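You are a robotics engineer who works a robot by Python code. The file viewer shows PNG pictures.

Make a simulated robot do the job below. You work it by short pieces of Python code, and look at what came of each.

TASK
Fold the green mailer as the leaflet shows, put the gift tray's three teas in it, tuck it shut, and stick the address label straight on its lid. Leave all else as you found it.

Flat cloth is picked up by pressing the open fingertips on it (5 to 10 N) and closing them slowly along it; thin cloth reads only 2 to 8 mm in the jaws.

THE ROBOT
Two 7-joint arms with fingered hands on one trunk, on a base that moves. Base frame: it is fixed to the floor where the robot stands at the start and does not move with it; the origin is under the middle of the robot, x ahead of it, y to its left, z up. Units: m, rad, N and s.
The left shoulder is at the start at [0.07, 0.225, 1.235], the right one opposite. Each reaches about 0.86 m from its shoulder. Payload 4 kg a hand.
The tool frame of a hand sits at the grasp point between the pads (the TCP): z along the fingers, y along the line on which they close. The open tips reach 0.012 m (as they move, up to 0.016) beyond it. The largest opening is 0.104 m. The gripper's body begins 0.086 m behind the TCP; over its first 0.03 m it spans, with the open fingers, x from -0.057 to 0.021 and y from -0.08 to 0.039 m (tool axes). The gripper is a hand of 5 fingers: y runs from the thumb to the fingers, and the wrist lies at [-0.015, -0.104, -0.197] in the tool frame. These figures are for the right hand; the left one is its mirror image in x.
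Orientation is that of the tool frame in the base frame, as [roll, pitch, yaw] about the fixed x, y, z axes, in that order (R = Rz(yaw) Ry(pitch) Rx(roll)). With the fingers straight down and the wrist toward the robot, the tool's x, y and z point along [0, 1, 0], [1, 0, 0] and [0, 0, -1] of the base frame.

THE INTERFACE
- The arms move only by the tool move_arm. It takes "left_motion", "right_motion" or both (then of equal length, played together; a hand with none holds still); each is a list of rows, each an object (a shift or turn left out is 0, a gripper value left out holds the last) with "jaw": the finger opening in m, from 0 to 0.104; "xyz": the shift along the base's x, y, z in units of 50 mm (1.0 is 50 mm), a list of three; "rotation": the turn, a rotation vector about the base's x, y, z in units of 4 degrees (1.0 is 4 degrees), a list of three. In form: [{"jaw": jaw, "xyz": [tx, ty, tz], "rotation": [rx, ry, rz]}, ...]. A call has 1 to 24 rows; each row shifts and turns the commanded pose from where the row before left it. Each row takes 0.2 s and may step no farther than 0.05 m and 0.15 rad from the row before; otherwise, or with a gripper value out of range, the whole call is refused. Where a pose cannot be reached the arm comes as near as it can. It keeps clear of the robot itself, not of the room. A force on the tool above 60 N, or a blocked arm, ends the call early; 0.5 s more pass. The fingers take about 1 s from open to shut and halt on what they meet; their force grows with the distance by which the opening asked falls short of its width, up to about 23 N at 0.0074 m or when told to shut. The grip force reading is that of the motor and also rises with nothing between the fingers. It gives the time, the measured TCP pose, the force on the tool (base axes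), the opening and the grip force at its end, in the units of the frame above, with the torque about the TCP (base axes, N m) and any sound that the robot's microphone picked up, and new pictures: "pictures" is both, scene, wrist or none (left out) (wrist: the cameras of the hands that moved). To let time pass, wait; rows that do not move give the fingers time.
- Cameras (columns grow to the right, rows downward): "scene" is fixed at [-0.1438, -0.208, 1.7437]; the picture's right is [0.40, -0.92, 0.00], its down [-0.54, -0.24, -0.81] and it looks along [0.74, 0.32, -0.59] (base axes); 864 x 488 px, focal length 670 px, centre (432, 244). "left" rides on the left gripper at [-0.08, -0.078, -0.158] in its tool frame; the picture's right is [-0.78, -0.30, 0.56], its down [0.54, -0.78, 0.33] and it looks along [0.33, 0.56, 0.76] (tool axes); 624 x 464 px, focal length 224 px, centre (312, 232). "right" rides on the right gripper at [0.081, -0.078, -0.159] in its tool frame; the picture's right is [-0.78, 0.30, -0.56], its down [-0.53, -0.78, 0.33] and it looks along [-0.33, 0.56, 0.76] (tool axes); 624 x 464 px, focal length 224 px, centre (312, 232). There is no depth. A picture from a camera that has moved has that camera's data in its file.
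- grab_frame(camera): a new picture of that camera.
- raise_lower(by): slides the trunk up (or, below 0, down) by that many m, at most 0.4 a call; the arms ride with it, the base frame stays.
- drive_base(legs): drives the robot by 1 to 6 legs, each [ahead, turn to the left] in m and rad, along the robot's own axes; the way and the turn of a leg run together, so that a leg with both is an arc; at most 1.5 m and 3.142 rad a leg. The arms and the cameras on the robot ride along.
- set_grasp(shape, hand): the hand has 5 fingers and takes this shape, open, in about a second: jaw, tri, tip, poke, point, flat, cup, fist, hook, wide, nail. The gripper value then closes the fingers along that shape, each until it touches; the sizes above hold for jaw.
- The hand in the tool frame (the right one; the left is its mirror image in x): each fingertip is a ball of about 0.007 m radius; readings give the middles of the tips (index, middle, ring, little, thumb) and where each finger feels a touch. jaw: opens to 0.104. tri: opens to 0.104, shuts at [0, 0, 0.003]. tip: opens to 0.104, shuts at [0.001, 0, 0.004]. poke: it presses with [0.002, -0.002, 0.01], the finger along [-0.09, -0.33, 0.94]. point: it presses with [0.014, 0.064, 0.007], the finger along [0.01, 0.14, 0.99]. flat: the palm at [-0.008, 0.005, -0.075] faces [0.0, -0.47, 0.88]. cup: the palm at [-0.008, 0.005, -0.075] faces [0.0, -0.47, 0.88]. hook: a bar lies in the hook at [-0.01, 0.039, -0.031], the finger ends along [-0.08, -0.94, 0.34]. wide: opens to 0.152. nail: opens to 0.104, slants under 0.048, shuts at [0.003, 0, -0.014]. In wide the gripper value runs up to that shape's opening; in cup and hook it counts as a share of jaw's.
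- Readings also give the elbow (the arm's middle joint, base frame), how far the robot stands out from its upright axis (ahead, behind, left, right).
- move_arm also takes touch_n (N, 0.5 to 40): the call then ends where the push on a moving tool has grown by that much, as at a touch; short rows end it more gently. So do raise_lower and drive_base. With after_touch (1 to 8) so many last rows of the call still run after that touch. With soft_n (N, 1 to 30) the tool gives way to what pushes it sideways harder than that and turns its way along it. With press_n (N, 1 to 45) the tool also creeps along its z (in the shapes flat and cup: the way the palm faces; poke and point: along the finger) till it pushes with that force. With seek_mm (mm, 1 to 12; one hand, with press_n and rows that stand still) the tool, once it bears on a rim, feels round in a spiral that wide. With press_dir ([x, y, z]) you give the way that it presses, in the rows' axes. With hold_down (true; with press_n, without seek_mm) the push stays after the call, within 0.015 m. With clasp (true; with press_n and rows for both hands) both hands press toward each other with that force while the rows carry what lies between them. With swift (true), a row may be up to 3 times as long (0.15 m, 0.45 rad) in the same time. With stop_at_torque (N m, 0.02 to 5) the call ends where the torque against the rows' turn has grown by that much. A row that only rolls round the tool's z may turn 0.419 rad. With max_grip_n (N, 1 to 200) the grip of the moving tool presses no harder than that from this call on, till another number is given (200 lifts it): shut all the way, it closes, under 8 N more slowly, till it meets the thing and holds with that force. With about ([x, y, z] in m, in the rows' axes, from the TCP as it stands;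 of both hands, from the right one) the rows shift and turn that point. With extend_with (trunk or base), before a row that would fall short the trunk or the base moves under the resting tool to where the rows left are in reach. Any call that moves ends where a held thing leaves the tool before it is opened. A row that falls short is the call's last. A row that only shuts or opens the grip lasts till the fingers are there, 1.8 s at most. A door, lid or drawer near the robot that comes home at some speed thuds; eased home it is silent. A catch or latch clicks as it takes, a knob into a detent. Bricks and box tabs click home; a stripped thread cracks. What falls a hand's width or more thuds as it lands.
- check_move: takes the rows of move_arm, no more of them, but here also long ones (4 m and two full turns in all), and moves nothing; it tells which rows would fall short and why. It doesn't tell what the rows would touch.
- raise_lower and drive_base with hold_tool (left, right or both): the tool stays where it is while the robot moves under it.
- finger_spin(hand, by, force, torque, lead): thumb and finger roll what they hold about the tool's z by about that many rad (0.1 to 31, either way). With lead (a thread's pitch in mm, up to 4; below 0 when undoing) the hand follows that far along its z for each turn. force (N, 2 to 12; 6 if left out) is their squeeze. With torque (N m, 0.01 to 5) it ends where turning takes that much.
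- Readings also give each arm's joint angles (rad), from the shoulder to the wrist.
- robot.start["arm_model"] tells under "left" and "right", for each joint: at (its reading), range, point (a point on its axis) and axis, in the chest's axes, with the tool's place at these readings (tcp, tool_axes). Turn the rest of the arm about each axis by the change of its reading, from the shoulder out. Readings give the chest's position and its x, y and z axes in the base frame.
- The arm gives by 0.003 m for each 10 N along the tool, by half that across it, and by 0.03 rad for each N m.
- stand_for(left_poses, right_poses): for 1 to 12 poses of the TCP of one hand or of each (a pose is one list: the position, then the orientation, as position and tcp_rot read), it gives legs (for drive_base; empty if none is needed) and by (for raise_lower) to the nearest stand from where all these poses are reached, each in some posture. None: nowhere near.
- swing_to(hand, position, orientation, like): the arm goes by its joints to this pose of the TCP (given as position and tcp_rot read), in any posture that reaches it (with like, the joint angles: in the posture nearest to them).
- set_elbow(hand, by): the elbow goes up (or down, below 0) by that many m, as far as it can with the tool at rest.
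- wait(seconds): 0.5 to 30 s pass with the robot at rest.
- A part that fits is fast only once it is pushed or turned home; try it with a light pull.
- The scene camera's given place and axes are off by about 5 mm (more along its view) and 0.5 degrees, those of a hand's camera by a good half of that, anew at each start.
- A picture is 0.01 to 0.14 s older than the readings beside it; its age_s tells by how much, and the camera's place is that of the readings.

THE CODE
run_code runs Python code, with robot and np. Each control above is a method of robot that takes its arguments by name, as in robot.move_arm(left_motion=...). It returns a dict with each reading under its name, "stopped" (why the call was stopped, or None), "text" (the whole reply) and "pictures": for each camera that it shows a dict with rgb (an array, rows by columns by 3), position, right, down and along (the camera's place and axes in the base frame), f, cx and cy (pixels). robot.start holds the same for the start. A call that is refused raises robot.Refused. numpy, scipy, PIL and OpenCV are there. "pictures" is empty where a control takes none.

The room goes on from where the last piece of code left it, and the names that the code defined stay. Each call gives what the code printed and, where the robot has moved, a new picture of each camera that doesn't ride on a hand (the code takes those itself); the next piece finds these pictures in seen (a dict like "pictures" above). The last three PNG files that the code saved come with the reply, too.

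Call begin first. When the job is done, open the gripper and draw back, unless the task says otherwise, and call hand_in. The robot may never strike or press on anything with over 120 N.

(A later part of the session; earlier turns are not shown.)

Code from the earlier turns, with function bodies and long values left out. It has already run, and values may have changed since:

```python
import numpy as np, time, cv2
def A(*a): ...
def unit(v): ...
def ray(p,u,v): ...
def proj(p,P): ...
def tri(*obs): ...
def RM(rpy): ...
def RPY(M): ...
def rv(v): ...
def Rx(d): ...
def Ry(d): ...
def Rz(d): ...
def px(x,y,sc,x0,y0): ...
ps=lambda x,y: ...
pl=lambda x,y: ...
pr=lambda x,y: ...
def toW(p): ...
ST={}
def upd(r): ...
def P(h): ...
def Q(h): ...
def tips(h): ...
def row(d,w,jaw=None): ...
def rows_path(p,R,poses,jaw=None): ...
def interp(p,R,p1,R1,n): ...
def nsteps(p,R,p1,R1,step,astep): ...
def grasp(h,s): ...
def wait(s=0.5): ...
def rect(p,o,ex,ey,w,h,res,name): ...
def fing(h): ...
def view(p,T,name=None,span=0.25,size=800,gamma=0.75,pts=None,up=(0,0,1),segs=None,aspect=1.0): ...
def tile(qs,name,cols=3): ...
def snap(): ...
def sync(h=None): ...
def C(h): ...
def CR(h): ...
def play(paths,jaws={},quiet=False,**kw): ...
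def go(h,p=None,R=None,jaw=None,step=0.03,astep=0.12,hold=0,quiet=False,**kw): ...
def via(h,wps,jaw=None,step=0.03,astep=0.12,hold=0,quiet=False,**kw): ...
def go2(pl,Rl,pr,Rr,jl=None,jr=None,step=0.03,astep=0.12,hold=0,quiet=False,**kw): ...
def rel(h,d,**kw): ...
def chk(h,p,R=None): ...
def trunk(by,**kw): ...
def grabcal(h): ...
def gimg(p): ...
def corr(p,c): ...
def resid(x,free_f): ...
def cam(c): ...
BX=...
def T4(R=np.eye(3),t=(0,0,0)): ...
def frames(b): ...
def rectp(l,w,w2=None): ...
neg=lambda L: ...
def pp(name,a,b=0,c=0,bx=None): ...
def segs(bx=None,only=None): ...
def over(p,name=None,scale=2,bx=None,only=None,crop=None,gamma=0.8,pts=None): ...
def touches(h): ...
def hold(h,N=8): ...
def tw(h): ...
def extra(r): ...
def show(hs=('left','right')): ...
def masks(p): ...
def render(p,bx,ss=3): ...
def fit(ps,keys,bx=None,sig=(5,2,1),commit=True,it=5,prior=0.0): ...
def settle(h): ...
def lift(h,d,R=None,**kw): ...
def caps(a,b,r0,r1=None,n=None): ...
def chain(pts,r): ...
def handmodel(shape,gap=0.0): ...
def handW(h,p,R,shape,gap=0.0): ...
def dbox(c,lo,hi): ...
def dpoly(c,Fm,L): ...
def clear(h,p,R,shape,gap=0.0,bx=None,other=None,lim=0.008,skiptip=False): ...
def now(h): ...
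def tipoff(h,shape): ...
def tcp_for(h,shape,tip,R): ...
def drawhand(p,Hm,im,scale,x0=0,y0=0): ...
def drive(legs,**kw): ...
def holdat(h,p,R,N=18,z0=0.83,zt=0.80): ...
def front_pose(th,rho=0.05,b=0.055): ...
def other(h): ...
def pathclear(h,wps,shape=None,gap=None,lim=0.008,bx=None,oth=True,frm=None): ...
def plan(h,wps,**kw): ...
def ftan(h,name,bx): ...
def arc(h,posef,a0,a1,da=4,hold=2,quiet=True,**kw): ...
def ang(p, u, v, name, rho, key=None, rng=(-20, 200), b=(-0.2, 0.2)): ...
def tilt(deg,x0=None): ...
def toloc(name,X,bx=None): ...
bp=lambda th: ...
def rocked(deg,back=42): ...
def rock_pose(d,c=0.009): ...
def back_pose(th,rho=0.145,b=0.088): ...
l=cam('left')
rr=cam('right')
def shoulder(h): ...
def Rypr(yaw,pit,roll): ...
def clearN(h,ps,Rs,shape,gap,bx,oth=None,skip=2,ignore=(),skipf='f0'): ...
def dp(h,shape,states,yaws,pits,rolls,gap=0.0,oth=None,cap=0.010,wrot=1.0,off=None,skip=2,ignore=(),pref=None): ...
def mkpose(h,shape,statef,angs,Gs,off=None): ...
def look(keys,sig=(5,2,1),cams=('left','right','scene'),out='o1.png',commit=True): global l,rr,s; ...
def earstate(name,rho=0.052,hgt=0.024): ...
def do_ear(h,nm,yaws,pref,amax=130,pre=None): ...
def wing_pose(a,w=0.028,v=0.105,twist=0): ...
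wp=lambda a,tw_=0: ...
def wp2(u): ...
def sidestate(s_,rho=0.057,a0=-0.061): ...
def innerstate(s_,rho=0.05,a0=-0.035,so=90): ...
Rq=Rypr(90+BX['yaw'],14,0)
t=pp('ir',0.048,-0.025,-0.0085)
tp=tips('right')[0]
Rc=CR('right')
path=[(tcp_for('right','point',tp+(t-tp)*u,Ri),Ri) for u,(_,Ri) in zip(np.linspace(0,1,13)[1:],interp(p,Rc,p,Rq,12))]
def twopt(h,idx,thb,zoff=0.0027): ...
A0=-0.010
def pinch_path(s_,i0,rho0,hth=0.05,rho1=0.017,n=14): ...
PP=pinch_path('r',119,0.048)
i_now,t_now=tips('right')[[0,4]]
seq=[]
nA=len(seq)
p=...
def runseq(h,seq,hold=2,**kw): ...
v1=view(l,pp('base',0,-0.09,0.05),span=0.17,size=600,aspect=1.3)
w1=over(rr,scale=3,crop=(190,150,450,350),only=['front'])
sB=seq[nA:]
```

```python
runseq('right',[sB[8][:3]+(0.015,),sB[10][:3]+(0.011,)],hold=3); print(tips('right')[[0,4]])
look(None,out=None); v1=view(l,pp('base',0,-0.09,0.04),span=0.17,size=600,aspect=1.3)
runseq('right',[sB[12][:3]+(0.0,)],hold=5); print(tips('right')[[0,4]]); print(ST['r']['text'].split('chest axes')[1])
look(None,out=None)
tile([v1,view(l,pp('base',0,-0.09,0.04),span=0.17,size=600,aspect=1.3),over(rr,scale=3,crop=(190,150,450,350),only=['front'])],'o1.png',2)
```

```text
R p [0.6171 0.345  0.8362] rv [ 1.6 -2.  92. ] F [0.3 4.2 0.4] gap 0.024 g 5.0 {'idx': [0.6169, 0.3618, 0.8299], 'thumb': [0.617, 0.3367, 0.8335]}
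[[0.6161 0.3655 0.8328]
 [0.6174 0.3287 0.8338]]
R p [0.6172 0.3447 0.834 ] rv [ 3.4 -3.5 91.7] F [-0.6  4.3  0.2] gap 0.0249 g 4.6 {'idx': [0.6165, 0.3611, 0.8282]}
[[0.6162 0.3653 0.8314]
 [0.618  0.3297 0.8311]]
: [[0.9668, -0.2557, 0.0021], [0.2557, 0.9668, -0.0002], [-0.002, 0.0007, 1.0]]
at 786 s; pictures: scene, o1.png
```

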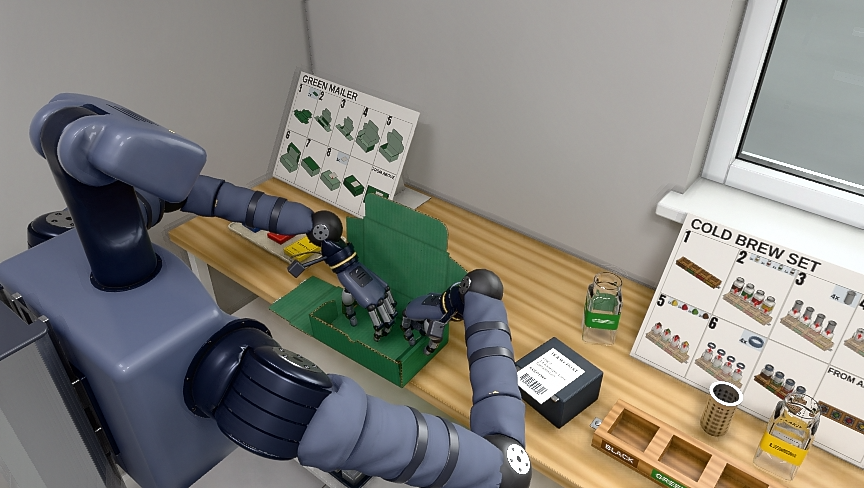

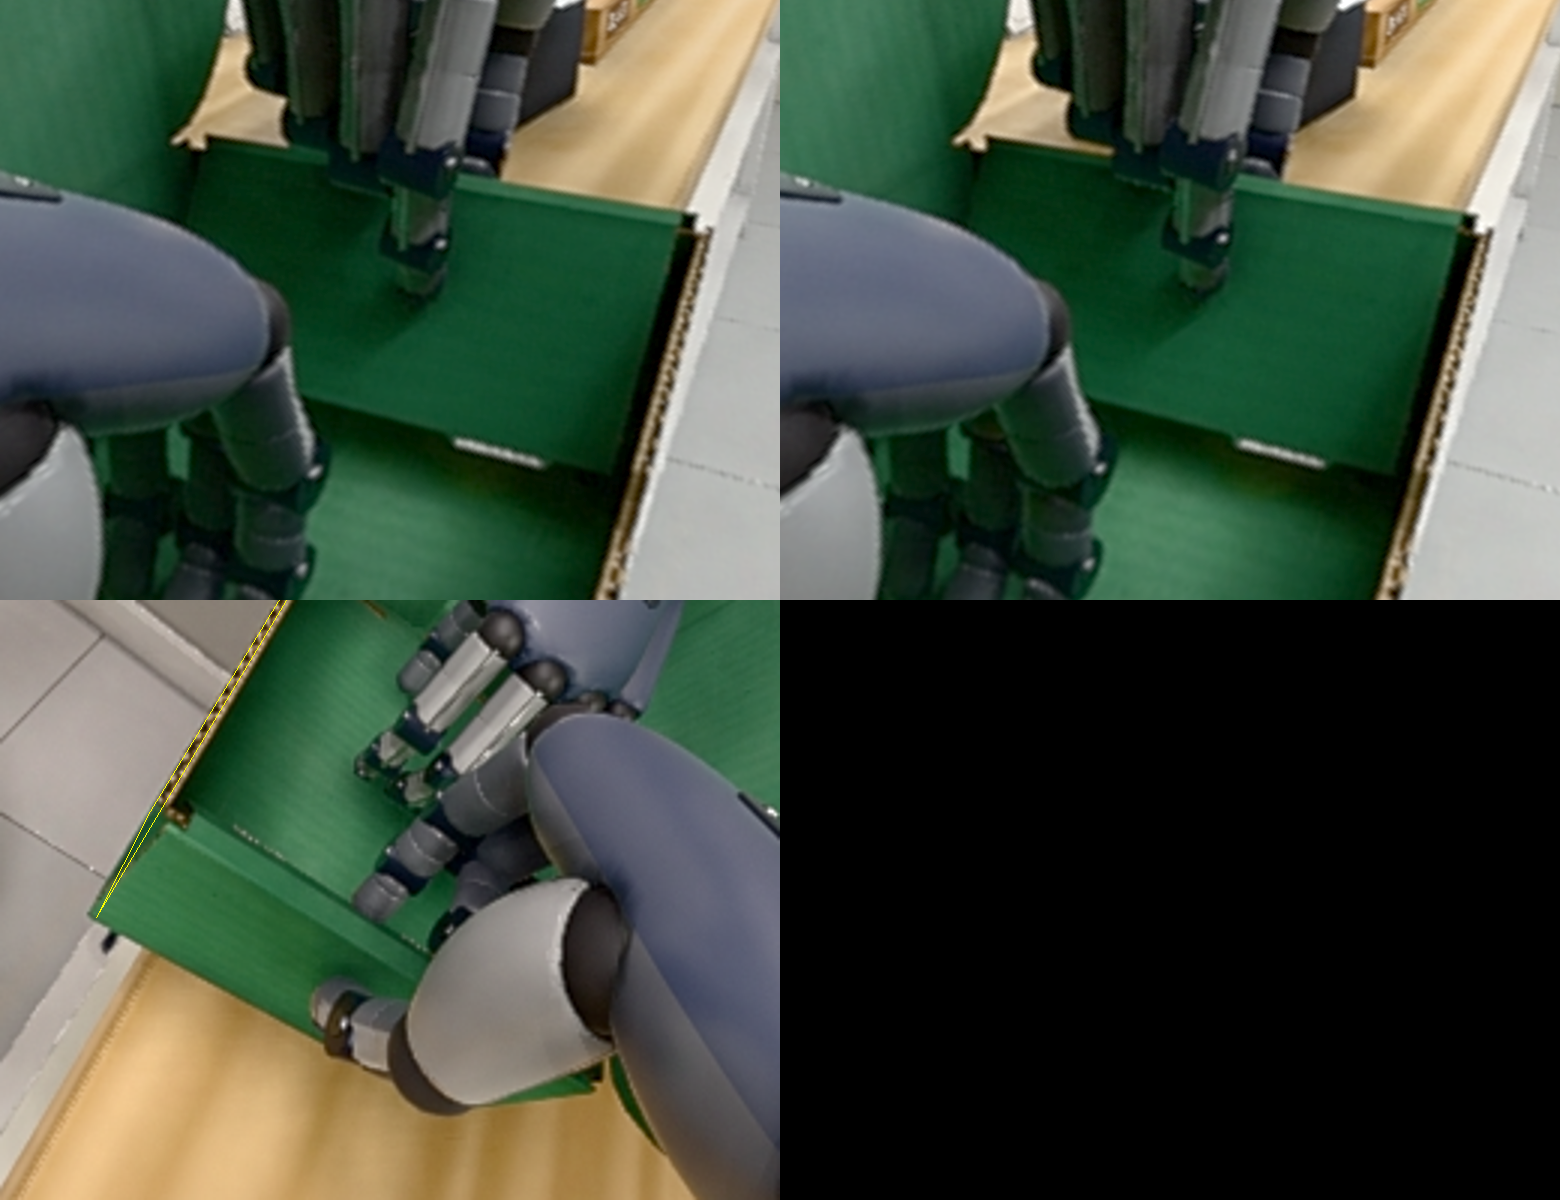

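```python
rel('right',(0,0.004,-0.001),jaw=0.030,hold=2)
go('right',jaw=0.0,hold=6,max_grip_n=200); print(tips('right')[[0,4]],ST['right']['tips'][[0,4]])
look(None,out=None)
tile([view(l,pp('base',0,-0.09,0.04),span=0.17,size=600,aspect=1.3),over(rr,scale=3,crop=(190,150,450,350),only=['front'])],'o1.png',2)
```

```text
R p [0.6184 0.346  0.8351] rv [ 3.3 -3.6 91.5] F [-0.6  0.5  1.4] gap 0.0307 g 0.2 {'idx': [0.6174, 0.3648, 0.8293]}
R p [0.6178 0.3429 0.8335] rv [ 3.1 -3.2 91.5] F [-0.  -6.   0.5] gap 0.0185 g 17.9 {'idx': [0.6168, 0.3526, 0.8307], 'thumb': [0.6165, 0.3358, 0.8308]}
[[0.617  0.3579 0.831 ]
 [0.6175 0.3314 0.8311]] [[ 0.0004  0.0148  0.0035]
 [ 0.0006 -0.0116  0.0016]]
at 790 s; pictures: scene, o1.png
```

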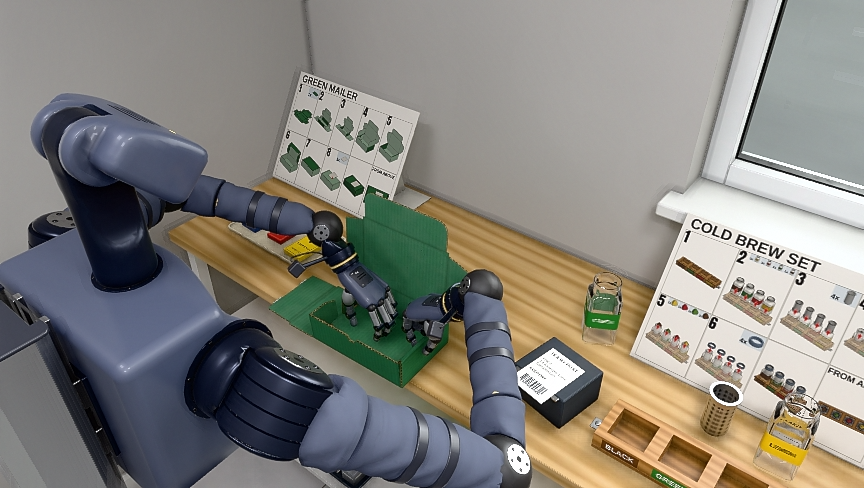

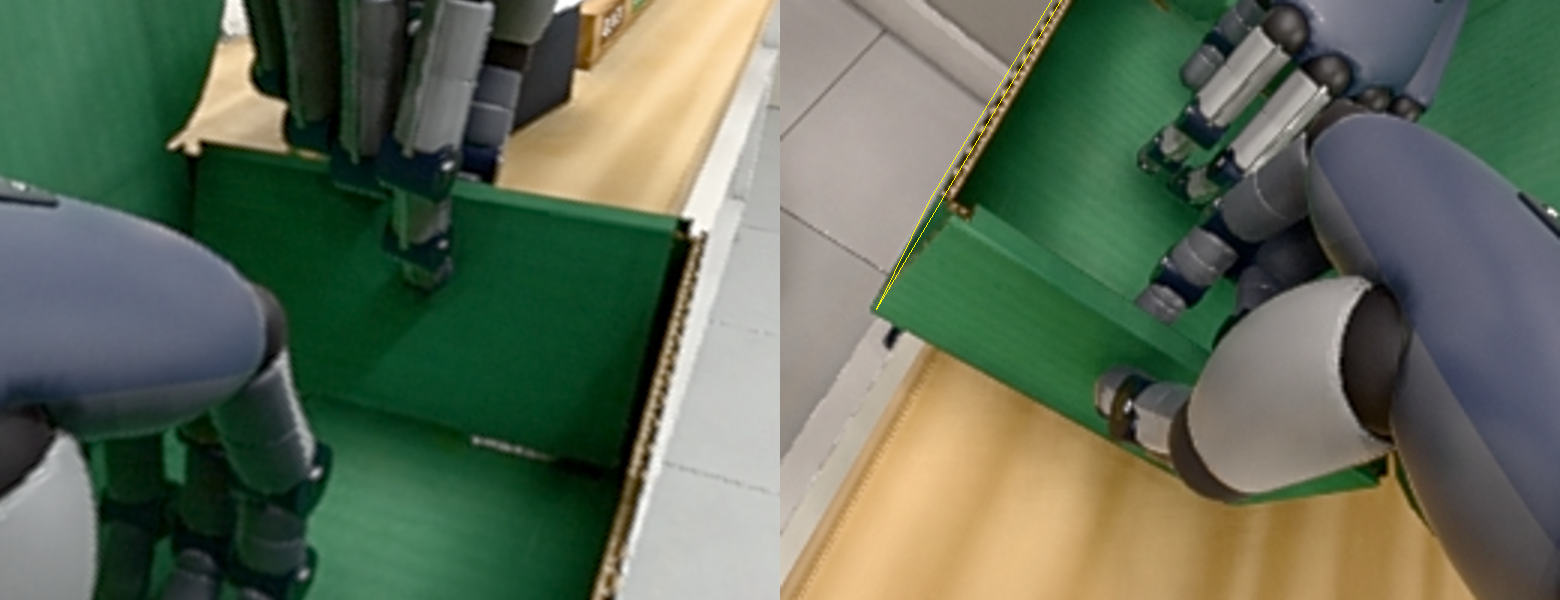

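```python
rel('right',(0,-0.004,0),step=0.001,hold=3); print(tips('right')[[0,4]])
rel('right',(0,-0.003,0),step=0.001,hold=3); print(tips('right')[[0,4]])
look(None,out=None)
tile([view(l,pp('base',-0.02,-0.1,0.025),span=0.1,size=600,aspect=1.3,gamma=0.55),over(rr,scale=3,crop=(190,150,450,350),only=['front'])],'o1.png',2)
```

```text
R p [0.6173 0.3412 0.8335] rv [ 3.3 -3.5 91.5] F [ 1.2 -0.9 -2. ] gap 0.017 g 22.4 {'idx': [0.6155, 0.3516, 0.8305], 'thumb': [0.6175, 0.3367, 0.8313]}
[[0.6165 0.3562 0.8311]
 [0.6176 0.331  0.8313]]
R p [0.6187 0.3412 0.8326] rv [ 3.2 -3.8 91.1] F [ 3.   3.7 -3.6] gap 0.0211 g 22.6 {'idx': [0.607, 0.3522, 0.8297], 'thumb': [0.6129, 0.336, 0.8296]}
[[0.6075 0.3565 0.831 ]
 [0.6128 0.3305 0.8299]]
at 794 s; pictures: scene, o1.png
```

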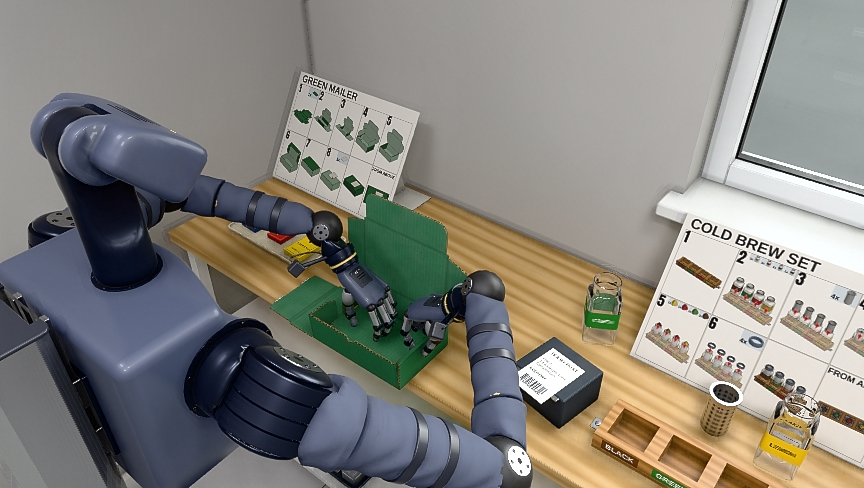

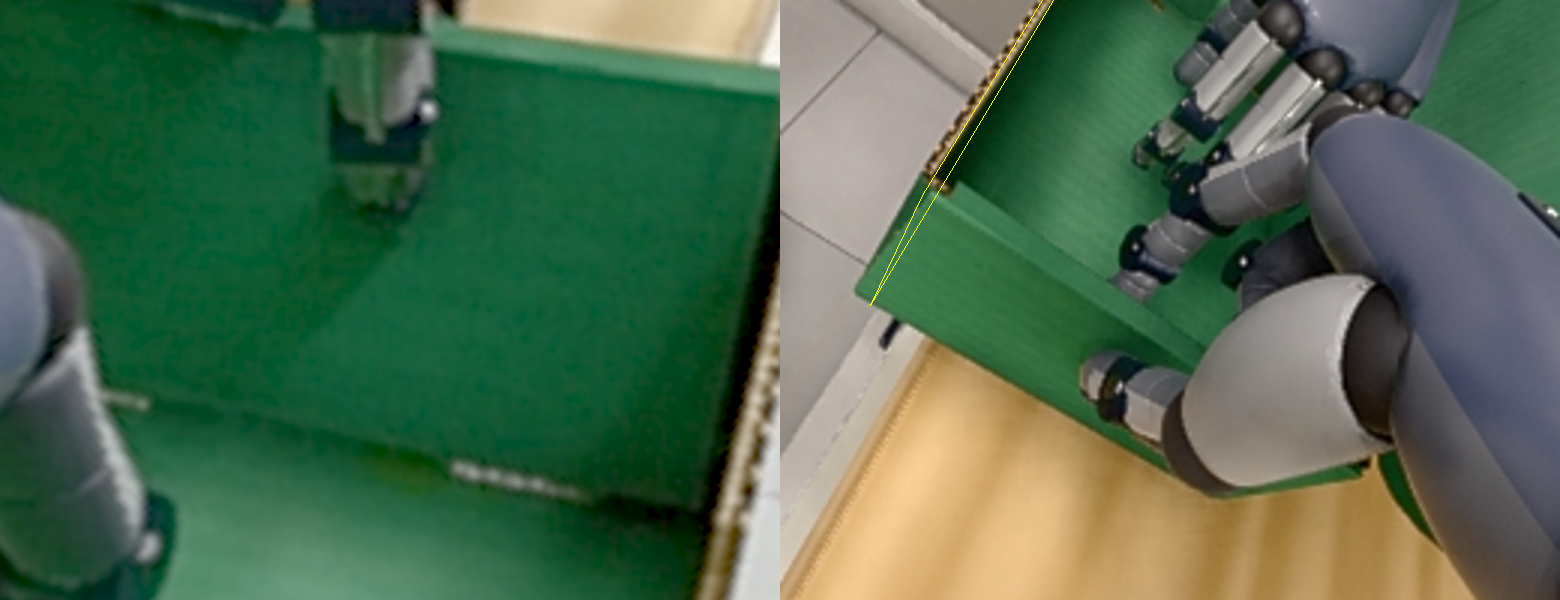

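```python
rel('right',(0,0.005,0),step=0.002,quiet=True)
rel('right',(0,0.012,0.002),jaw=0.045,step=0.004,hold=3)
look(None,out=None); v1=view(l,pp('base',0,-0.09,0.04),span=0.17,size=600,aspect=1.3)
rel('right',(0,0.0,0.012),jaw=0.075,step=0.004,hold=2)
rel('right',(0,-0.01,0.06),jaw=0.10,step=0.01,hold=2)
look(None,out=None)
tile([v1,view(l,pp('base',0,-0.09,0.04),span=0.17,size=600,aspect=1.3),over(rr,scale=3,crop=(190,170,450,370),only=['front'])],'o1.png',2)
```

```text
R p [0.618  0.3526 0.8353] rv [ 3.5 -3.6 91.6] F [ 0.9 -6.3 -0.5] gap 0.0333 g 7.0 {'idx': [0.6156, 0.3589, 0.8334], 'thumb': [0.6185, 0.338, 0.8323]}
R p [0.6169 0.3549 0.8484] rv [ 3.6 -3.8 91.8] F [-0.1  0.5 -0.7] gap 0.0744 g 0.1 
R p [0.6174 0.3464 0.9085] rv [ 3.5 -3.9 91.8] F [ 0.4  0.3 -0.2] gap 0.0937 g 0.0
at 804 s; pictures: scene, o1.png
```

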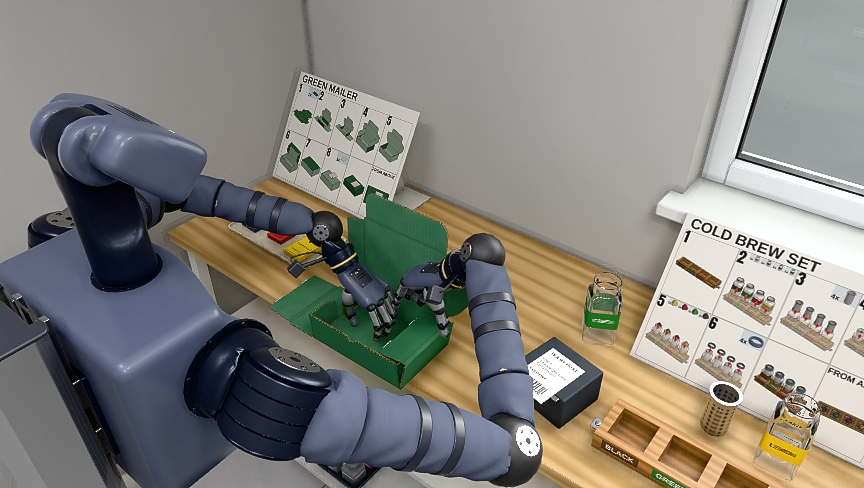

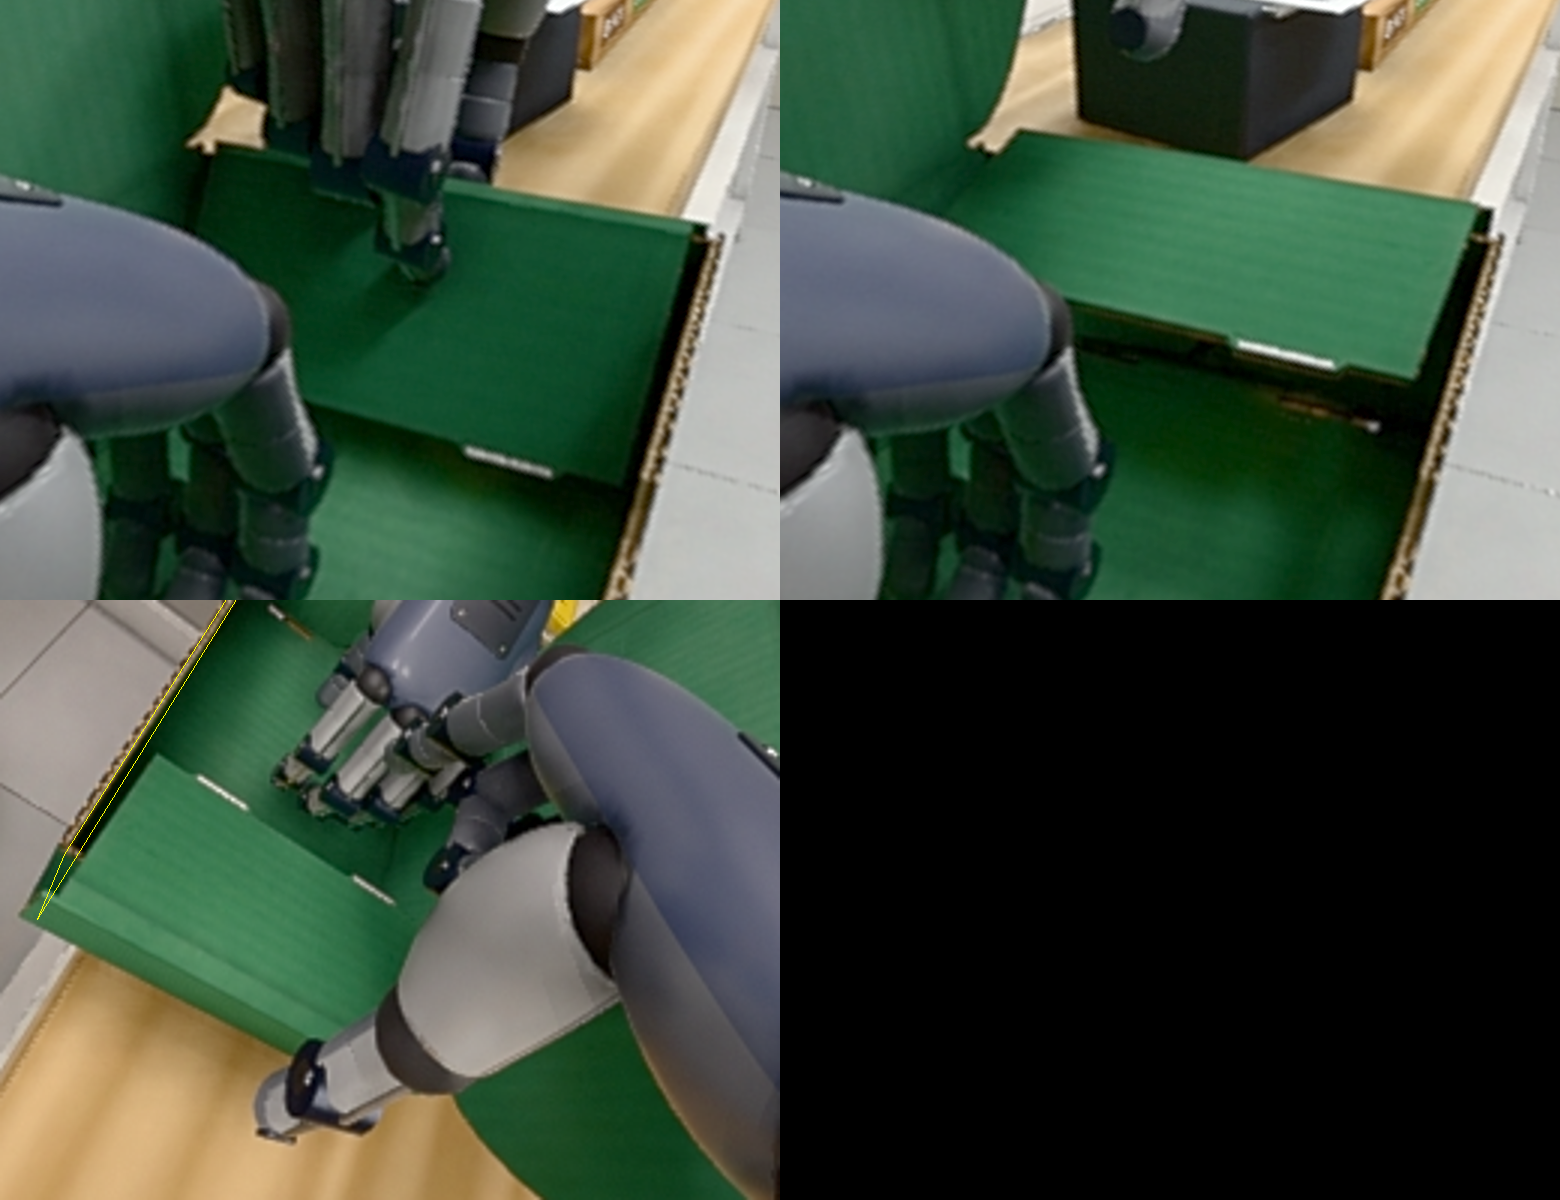

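```python
BX.update(sr=78,ir=112); look(['x','y','yaw','back','lid'],out=None)
grasp('right','jaw'); look(None,out=None)
tile([over(l,scale=3,crop=(140,50,400,250)),over(rr,scale=3,crop=(190,170,450,370))],'o1.png',2)
def deep_path(s_,so0,i0,A0=-0.006):
    sg=1 if s_=='r' else -1; out=[]
    keys=[(so0-4,i0-10,0.054,0.042),(so0,i0,0.054,0.04),(90,max(i0,120),0.054,0.036),(90,130,0.053,0.033),(90,140,0.052,0.03),(90,150,0.051,0.027),(90,160,0.05,0.025),(90,170,0.049,0.023),(90,180,0.048,0.022)]
    for so,i,rho,hth in keys:
        bx={**BX,'s'+s_:so,'i'+s_:i}
        out.append((bx,)+twopt(None,pp('i'+s_,rho,sg*A0,-0.008,bx),pp('s'+s_,hth,sg*A0,-0.0085,bx),0.003))
    return out
sq=deep_path('r',78,112)
for bx,p,R,g in sq: print(round(bx['ir']),np.round(p,3),round(g,3),np.round(R[2,1],2),clear('right',p,R,'jaw',g,bx=bx,other=now('left'),lim=0.003))
print(chk('right',[(p,R) for _,p,R,_ in sq]))
```

```text
fit {'x': 0.624, 'y': 0.4545, 'yaw': 2.0, 'back': 92.3, 'lid': -7.8} cost 1987.5 info [47.87 20.44 46.76 98.34 52.45]
102 [0.622 0.345 0.844] 0.059 0.62 {'th/sr': 0, 'f1/ir': -1}
112 [0.622 0.35  0.838] 0.056 0.48 {'th/sr': 0, 'f1/ir': -1}
120 [0.621 0.361 0.828] 0.053 0.24 {'th/efr': 2, 'th/sr': 0, 'f1/ir': -1}
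130 [0.621 0.359 0.822] 0.047 0.18 {'th/efr': 2, 'th/sr': 0, 'f1/ir': -1}
140 [0.621 0.356 0.817] 0.04 0.12 {'th/efr': 2, 'th/sr': 0, 'f1/ir': -1}
150 [0.622 0.353 0.813] 0.033 0.07 {'th/efr': 1, 'th/sr': 0, 'f1/ir': -1}
160 [0.622 0.349 0.809] 0.025 0.02 {'th/efr': 1, 'th/sr': 0, 'f1/ir': -1}
170 [0.622 0.345 0.807] 0.017 -0.01 {'f1/ebr': 0, 'th/efr': 1, 'th/sr': 0, 'f1/ir': -1}
180 [0.622 0.341 0.805] 0.009 -0.04 {'f1/ebr': -8, 'th/efr': 1, 'th/sr': 0, 'f1/ir': -1}
every row is in reach
at 814 s; pictures: scene, o1.png
```

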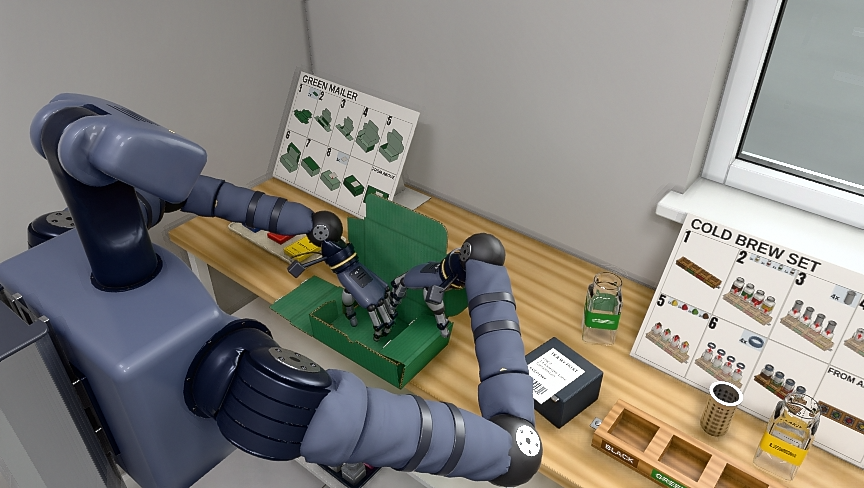

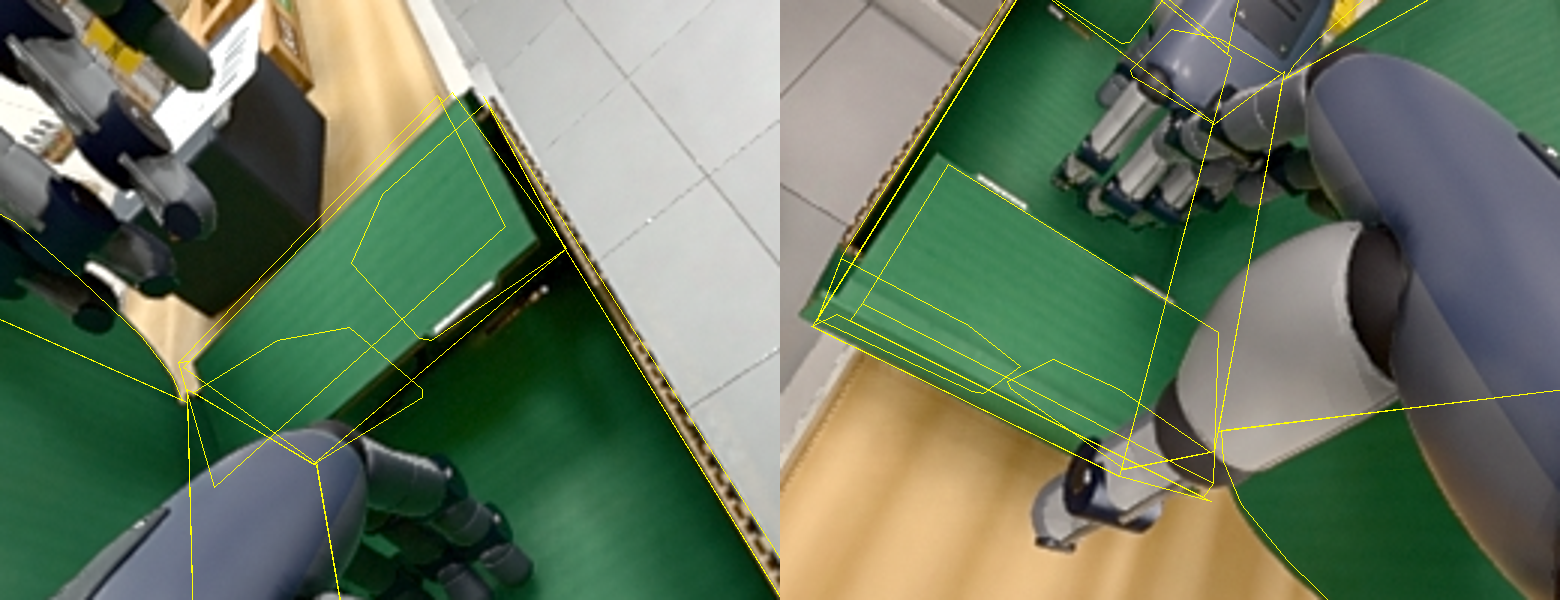

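```python
BX.update(x=0.619,back=86,lid=0,sr=80,ir=118)
sq=deep_path('r',80,118)
_,p,R,g=sq[1]
wps=[(p+A(0,-0.012,0.05),R),(p+A(0,-0.006,0.008),R)]
c,ok=plan('right',wps,gap=0.08)
if ok and all(v[0]>0 for v in c.values()):
    via('right',wps[:1],jaw=0.08,quiet=True,hold=1); settle('right'); go('right',*wps[1],step=0.01,hold=1)
    def dense(sq,k=2):
        out=[]
        for a,b in zip(sq[:-1],sq[1:]):
            for (pi,Ri),u in zip(interp(a[1],a[2],b[1],b[2],k),np.linspace(0,1,k+1)[1:]): out.append((b[0],pi,Ri,a[3]+(b[3]-a[3])*u))
        return out
    runseq('right',[sq[1]]+dense(sq[1:3],3)+dense(sq[2:6],2)); print(tips('right')[[0,1,4]])
    BX.update(sr=90,ir=150); look(None,out=None)
    tile([view(l,pp('base',0,-0.09,0.04),span=0.17,size=600,aspect=1.3),over(rr,scale=3,crop=(190,150,450,350),only=['front'])],'o1.png',2)
```

```text
clear: {} | every row is in reach
R p [0.6153 0.3473 0.8397] rv [ 17.7 -17.1  90.5] F [-1.3  0.1  0.1] gap 0.0804 g 0.0 
R p [0.6147 0.353  0.8103] rv [ 3.1 -3.3 92.1] F [-0.4  0.3  1.4] gap 0.0322 g 1.2 {'ring': [0.6411, 0.3673, 0.8083], 'thumb': [0.6155, 0.3366, 0.8063]}
[[0.6088 0.374  0.8081]
 [0.6247 0.375  0.8082]
 [0.6155 0.3306 0.8069]]
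at 823 s; pictures: scene, o1.png
```

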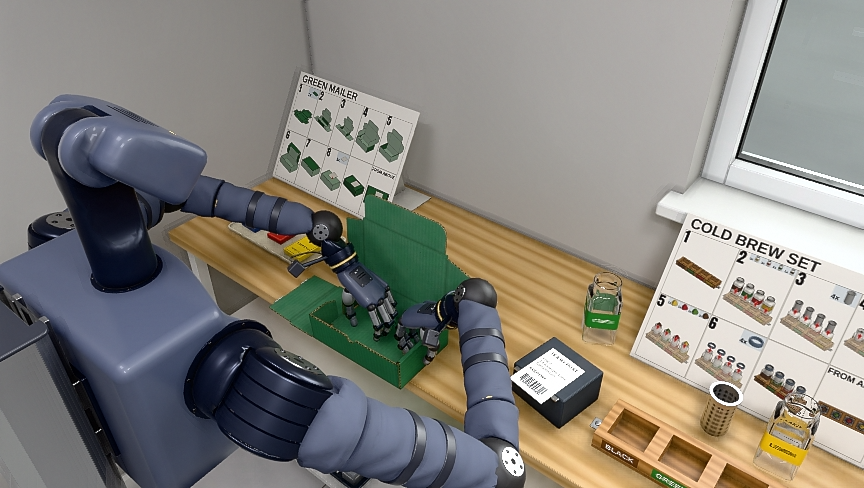

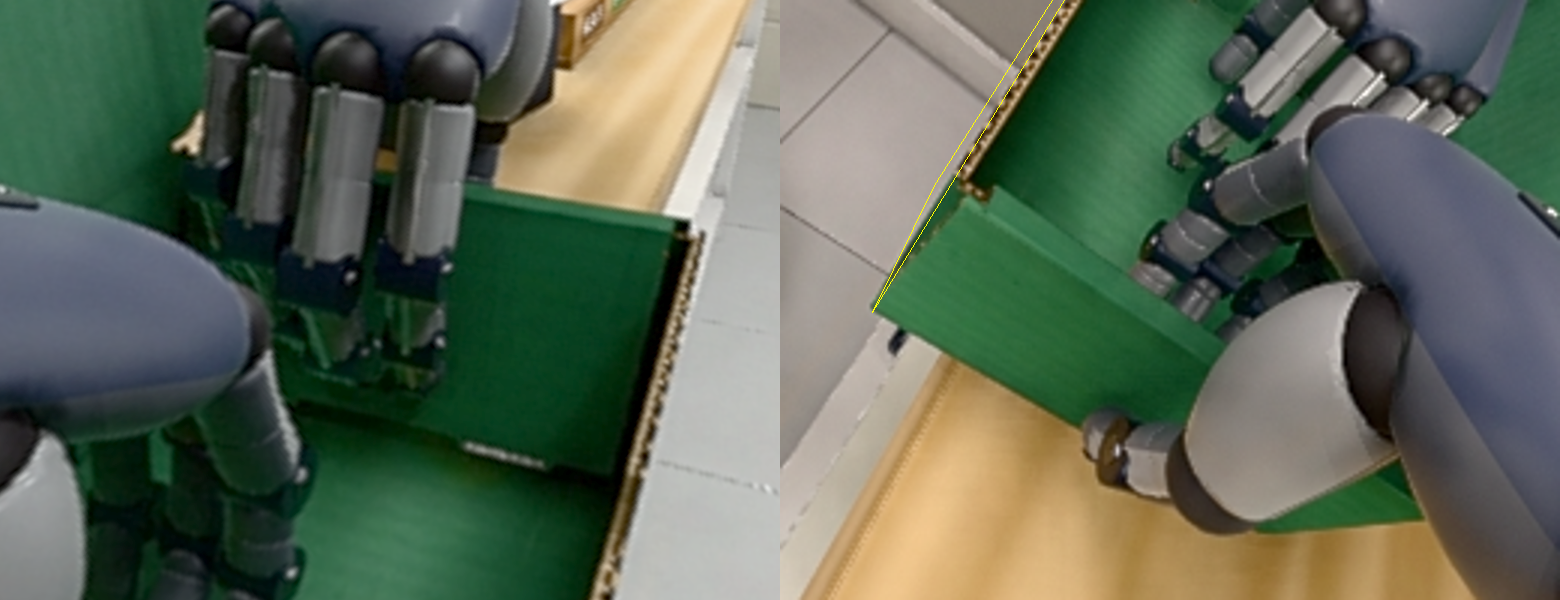

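```python
runseq('right',[sq[6],sq[7][:3]+(0.019,)],hold=2); print(tips('right')[[0,1,4]])
p,R=sq[8][1:3]
runseq('right',[(None,p+A(0,0.0015,0.001),R,0.0)],hold=6,max_grip_n=200); print(tips('right')[[0,1,4]])
look(None,out=None)
tile([view(l,pp('base',-0.02,-0.1,0.025),span=0.1,size=600,aspect=1.3,gamma=0.55),over(rr,scale=3,crop=(190,150,450,350),only=['front'])],'o1.png',2)
```

```text
R p [0.6162 0.3484 0.8088] rv [-0.3 -0.  92. ] F [0.2 4.5 5.2] gap 0.0219 g 11.3 {'idx': [0.609, 0.3608, 0.8032], 'mid': [0.6269, 0.3605, 0.8033], 'ring': [0.644, 0.3604, 0.8064], 'thumb': [0.6158, 0.3377, 0.8073]}
[[0.6094 0.3657 0.805 ]
 [0.6257 0.3656 0.8057]
 [0.6162 0.3315 0.8071]]
  !! off by [-0.0018  0.0048  0.0014] 0.9216337246248442
R p [0.6151 0.3473 0.8079] rv [-1.6  1.  92.1] F [0.8 6.2 6.1] gap 0.0197 g 22.8 {'idx': [0.6088, 0.3584, 0.8024], 'mid': [0.6259, 0.3589, 0.8035], 'ring': [0.6419, 0.3582, 0.8065], 'thumb': [0.6152, 0.3376, 0.8067]}
[[0.6082 0.3633 0.8051]
 [0.6253 0.3642 0.8045]
 [0.6158 0.3328 0.8064]]
at 826 s; pictures: scene, o1.png
```

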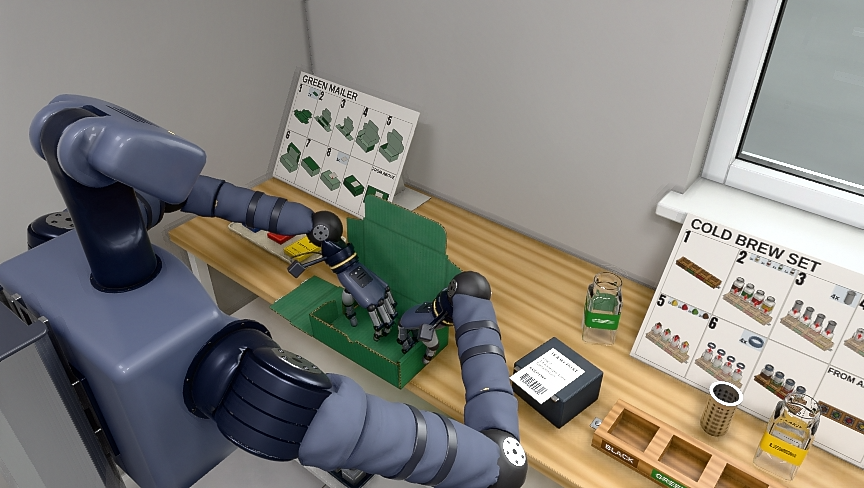

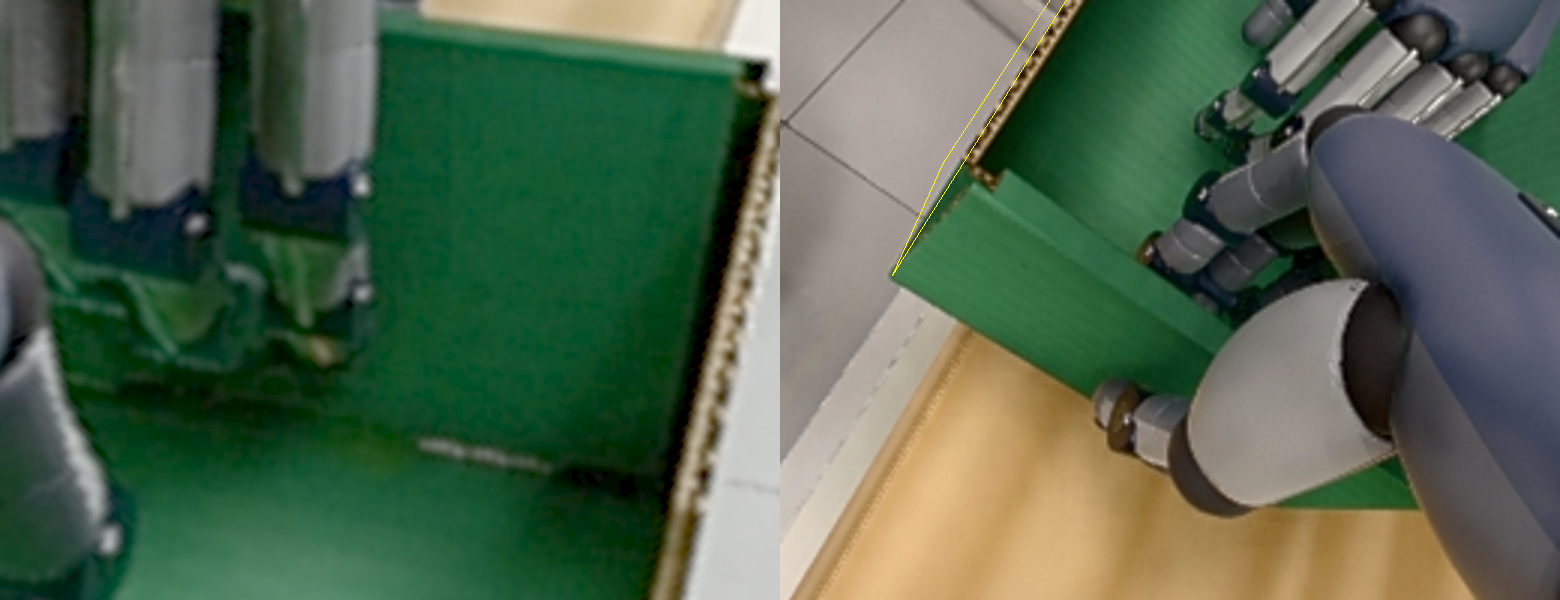

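```python
for i in range(3):
    rel('right',(0,0,0.002),step=0.001,hold=3); t=tips('right'); print('   thick',round(t[1,1]-t[4,1]-0.014,4))
look(None,out=None)
tile([view(l,pp('base',-0.02,-0.1,0.025),span=0.1,size=600,aspect=1.3,gamma=0.55),view(rr,pp('base',-0.06,-0.113,0.06),span=0.05,size=600,aspect=1.3,gamma=0.6)],'o1.png',2)
```

```text
R p [0.6157 0.3463 0.8083] rv [-1.9  1.4 92.2] F [0.4 4.5 2.9] gap 0.0191 g 23.0 {'idx': [0.609, 0.3571, 0.8042], 'mid': [0.6259, 0.3566, 0.8045], 'ring': [0.6427, 0.3564, 0.8072], 'thumb': [0.6161, 0.3372, 0.8075]}
   thick 0.0146
R p [0.6165 0.3432 0.8091] rv [-2.1  1.6 92.2] F [0.4 2.9 1.2] gap 0.0138 g 22.8 {'idx': [0.6098, 0.3502, 0.8043], 'mid': [0.6267, 0.352, 0.8065], 'ring': [0.643, 0.3511, 0.8088], 'thumb': [0.6169, 0.3357, 0.8072]}
   thick 0.0123
R p [0.6165 0.3411 0.8103] rv [-2.2  1.9 92. ] F [2.3 1.5 0.3] gap 0.0063 g 23.5 {'idx': [0.6076, 0.344, 0.8064], 'mid': [0.6262, 0.3445, 0.807], 'ring': [0.6432, 0.3445, 0.8111], 'lit': [0.6579, 0.3454, 0.8221], 'thumb': [0.6167, 0.3357, 0.8076]}
   thick 0.0046
at 831 s; pictures: scene, o1.png
```

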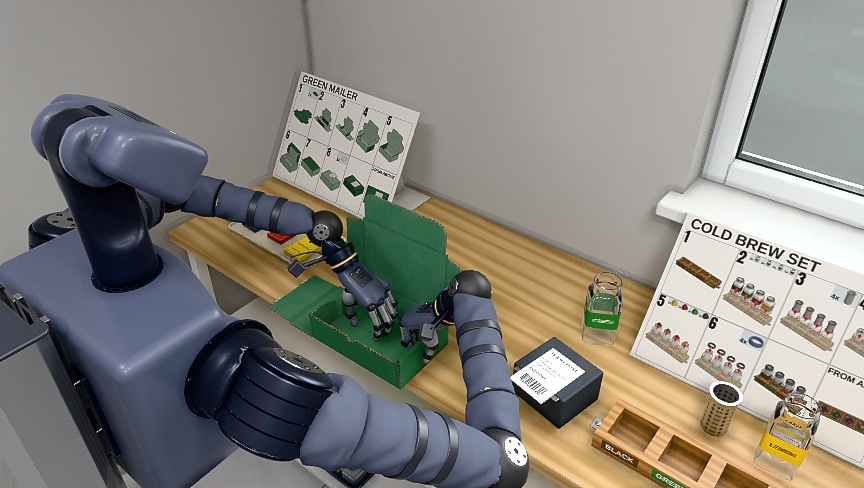

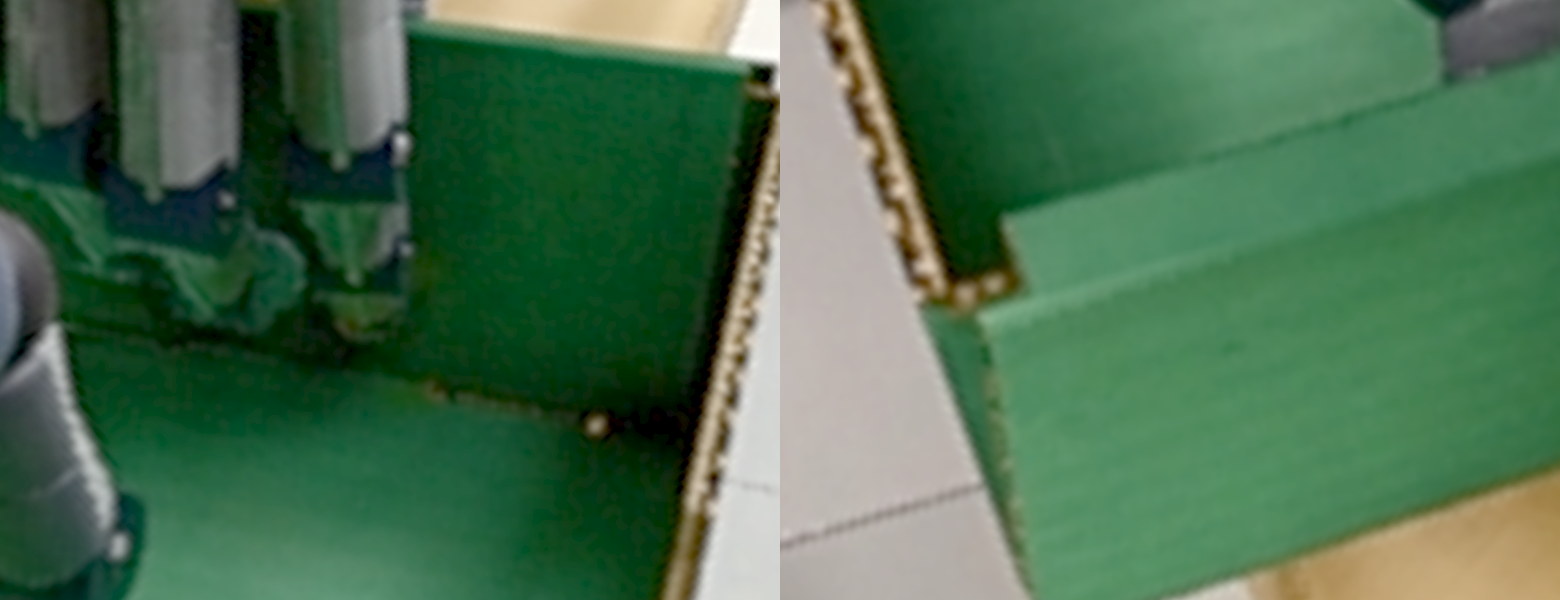

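```python
print([k for k in ST['r'].keys() if not k.startswith(('left','right'))])
rel('right',(0,0.001,-0.001),hold=2)
go('right',jaw=0.04,hold=4)
look(None,out=None); v1=view(l,pp('base',-0.0,-0.1,0.03),span=0.16,size=600,aspect=1.3,gamma=0.55)
rel('right',(0,0,0.10),step=0.015,hold=2)
look(None,out=None)
tile([v1,view(l,pp('base',0.0,-0.1,0.03),span=0.16,size=600,aspect=1.3,gamma=0.55),view(rr,pp('base',0,-0.11,0.06),span=0.16,size=600,aspect=1.3,gamma=0.7)],'o1.png',2)
```

```text
['stopped', 'text', 'time_s', 'trunk travel left (down, up)', 'robot x, y, heading', 'stands out', 'chest position', 'chest axes', 'pictures']
R p [0.616  0.3415 0.8098] rv [-2.2  1.9 91.9] F [ 1.4 -2.2 -0.5] gap 0.0058 g 23.0 {'idx': [0.6059, 0.3443, 0.8058], 'mid': [0.627, 0.3444, 0.8071], 'ring': [0.6429, 0.3444, 0.8111], 'lit': [0.6561, 0.3445, 0.822], 'thumb': [0.6154, 0.336, 0.8081]}
R p [0.6149 0.3426 0.8103] rv [-2.2  1.9 92.1] F [-1.4 -0.1  0.7] gap 0.0392 g 0.1 
     heard: click, click
R p [0.6138 0.3426 0.9083] rv [-2.2  1.9 92.1] F [ 0.5  0.8 -0.1] gap 0.0392 g 0.0
at 837 s; pictures: scene, o1.png
```

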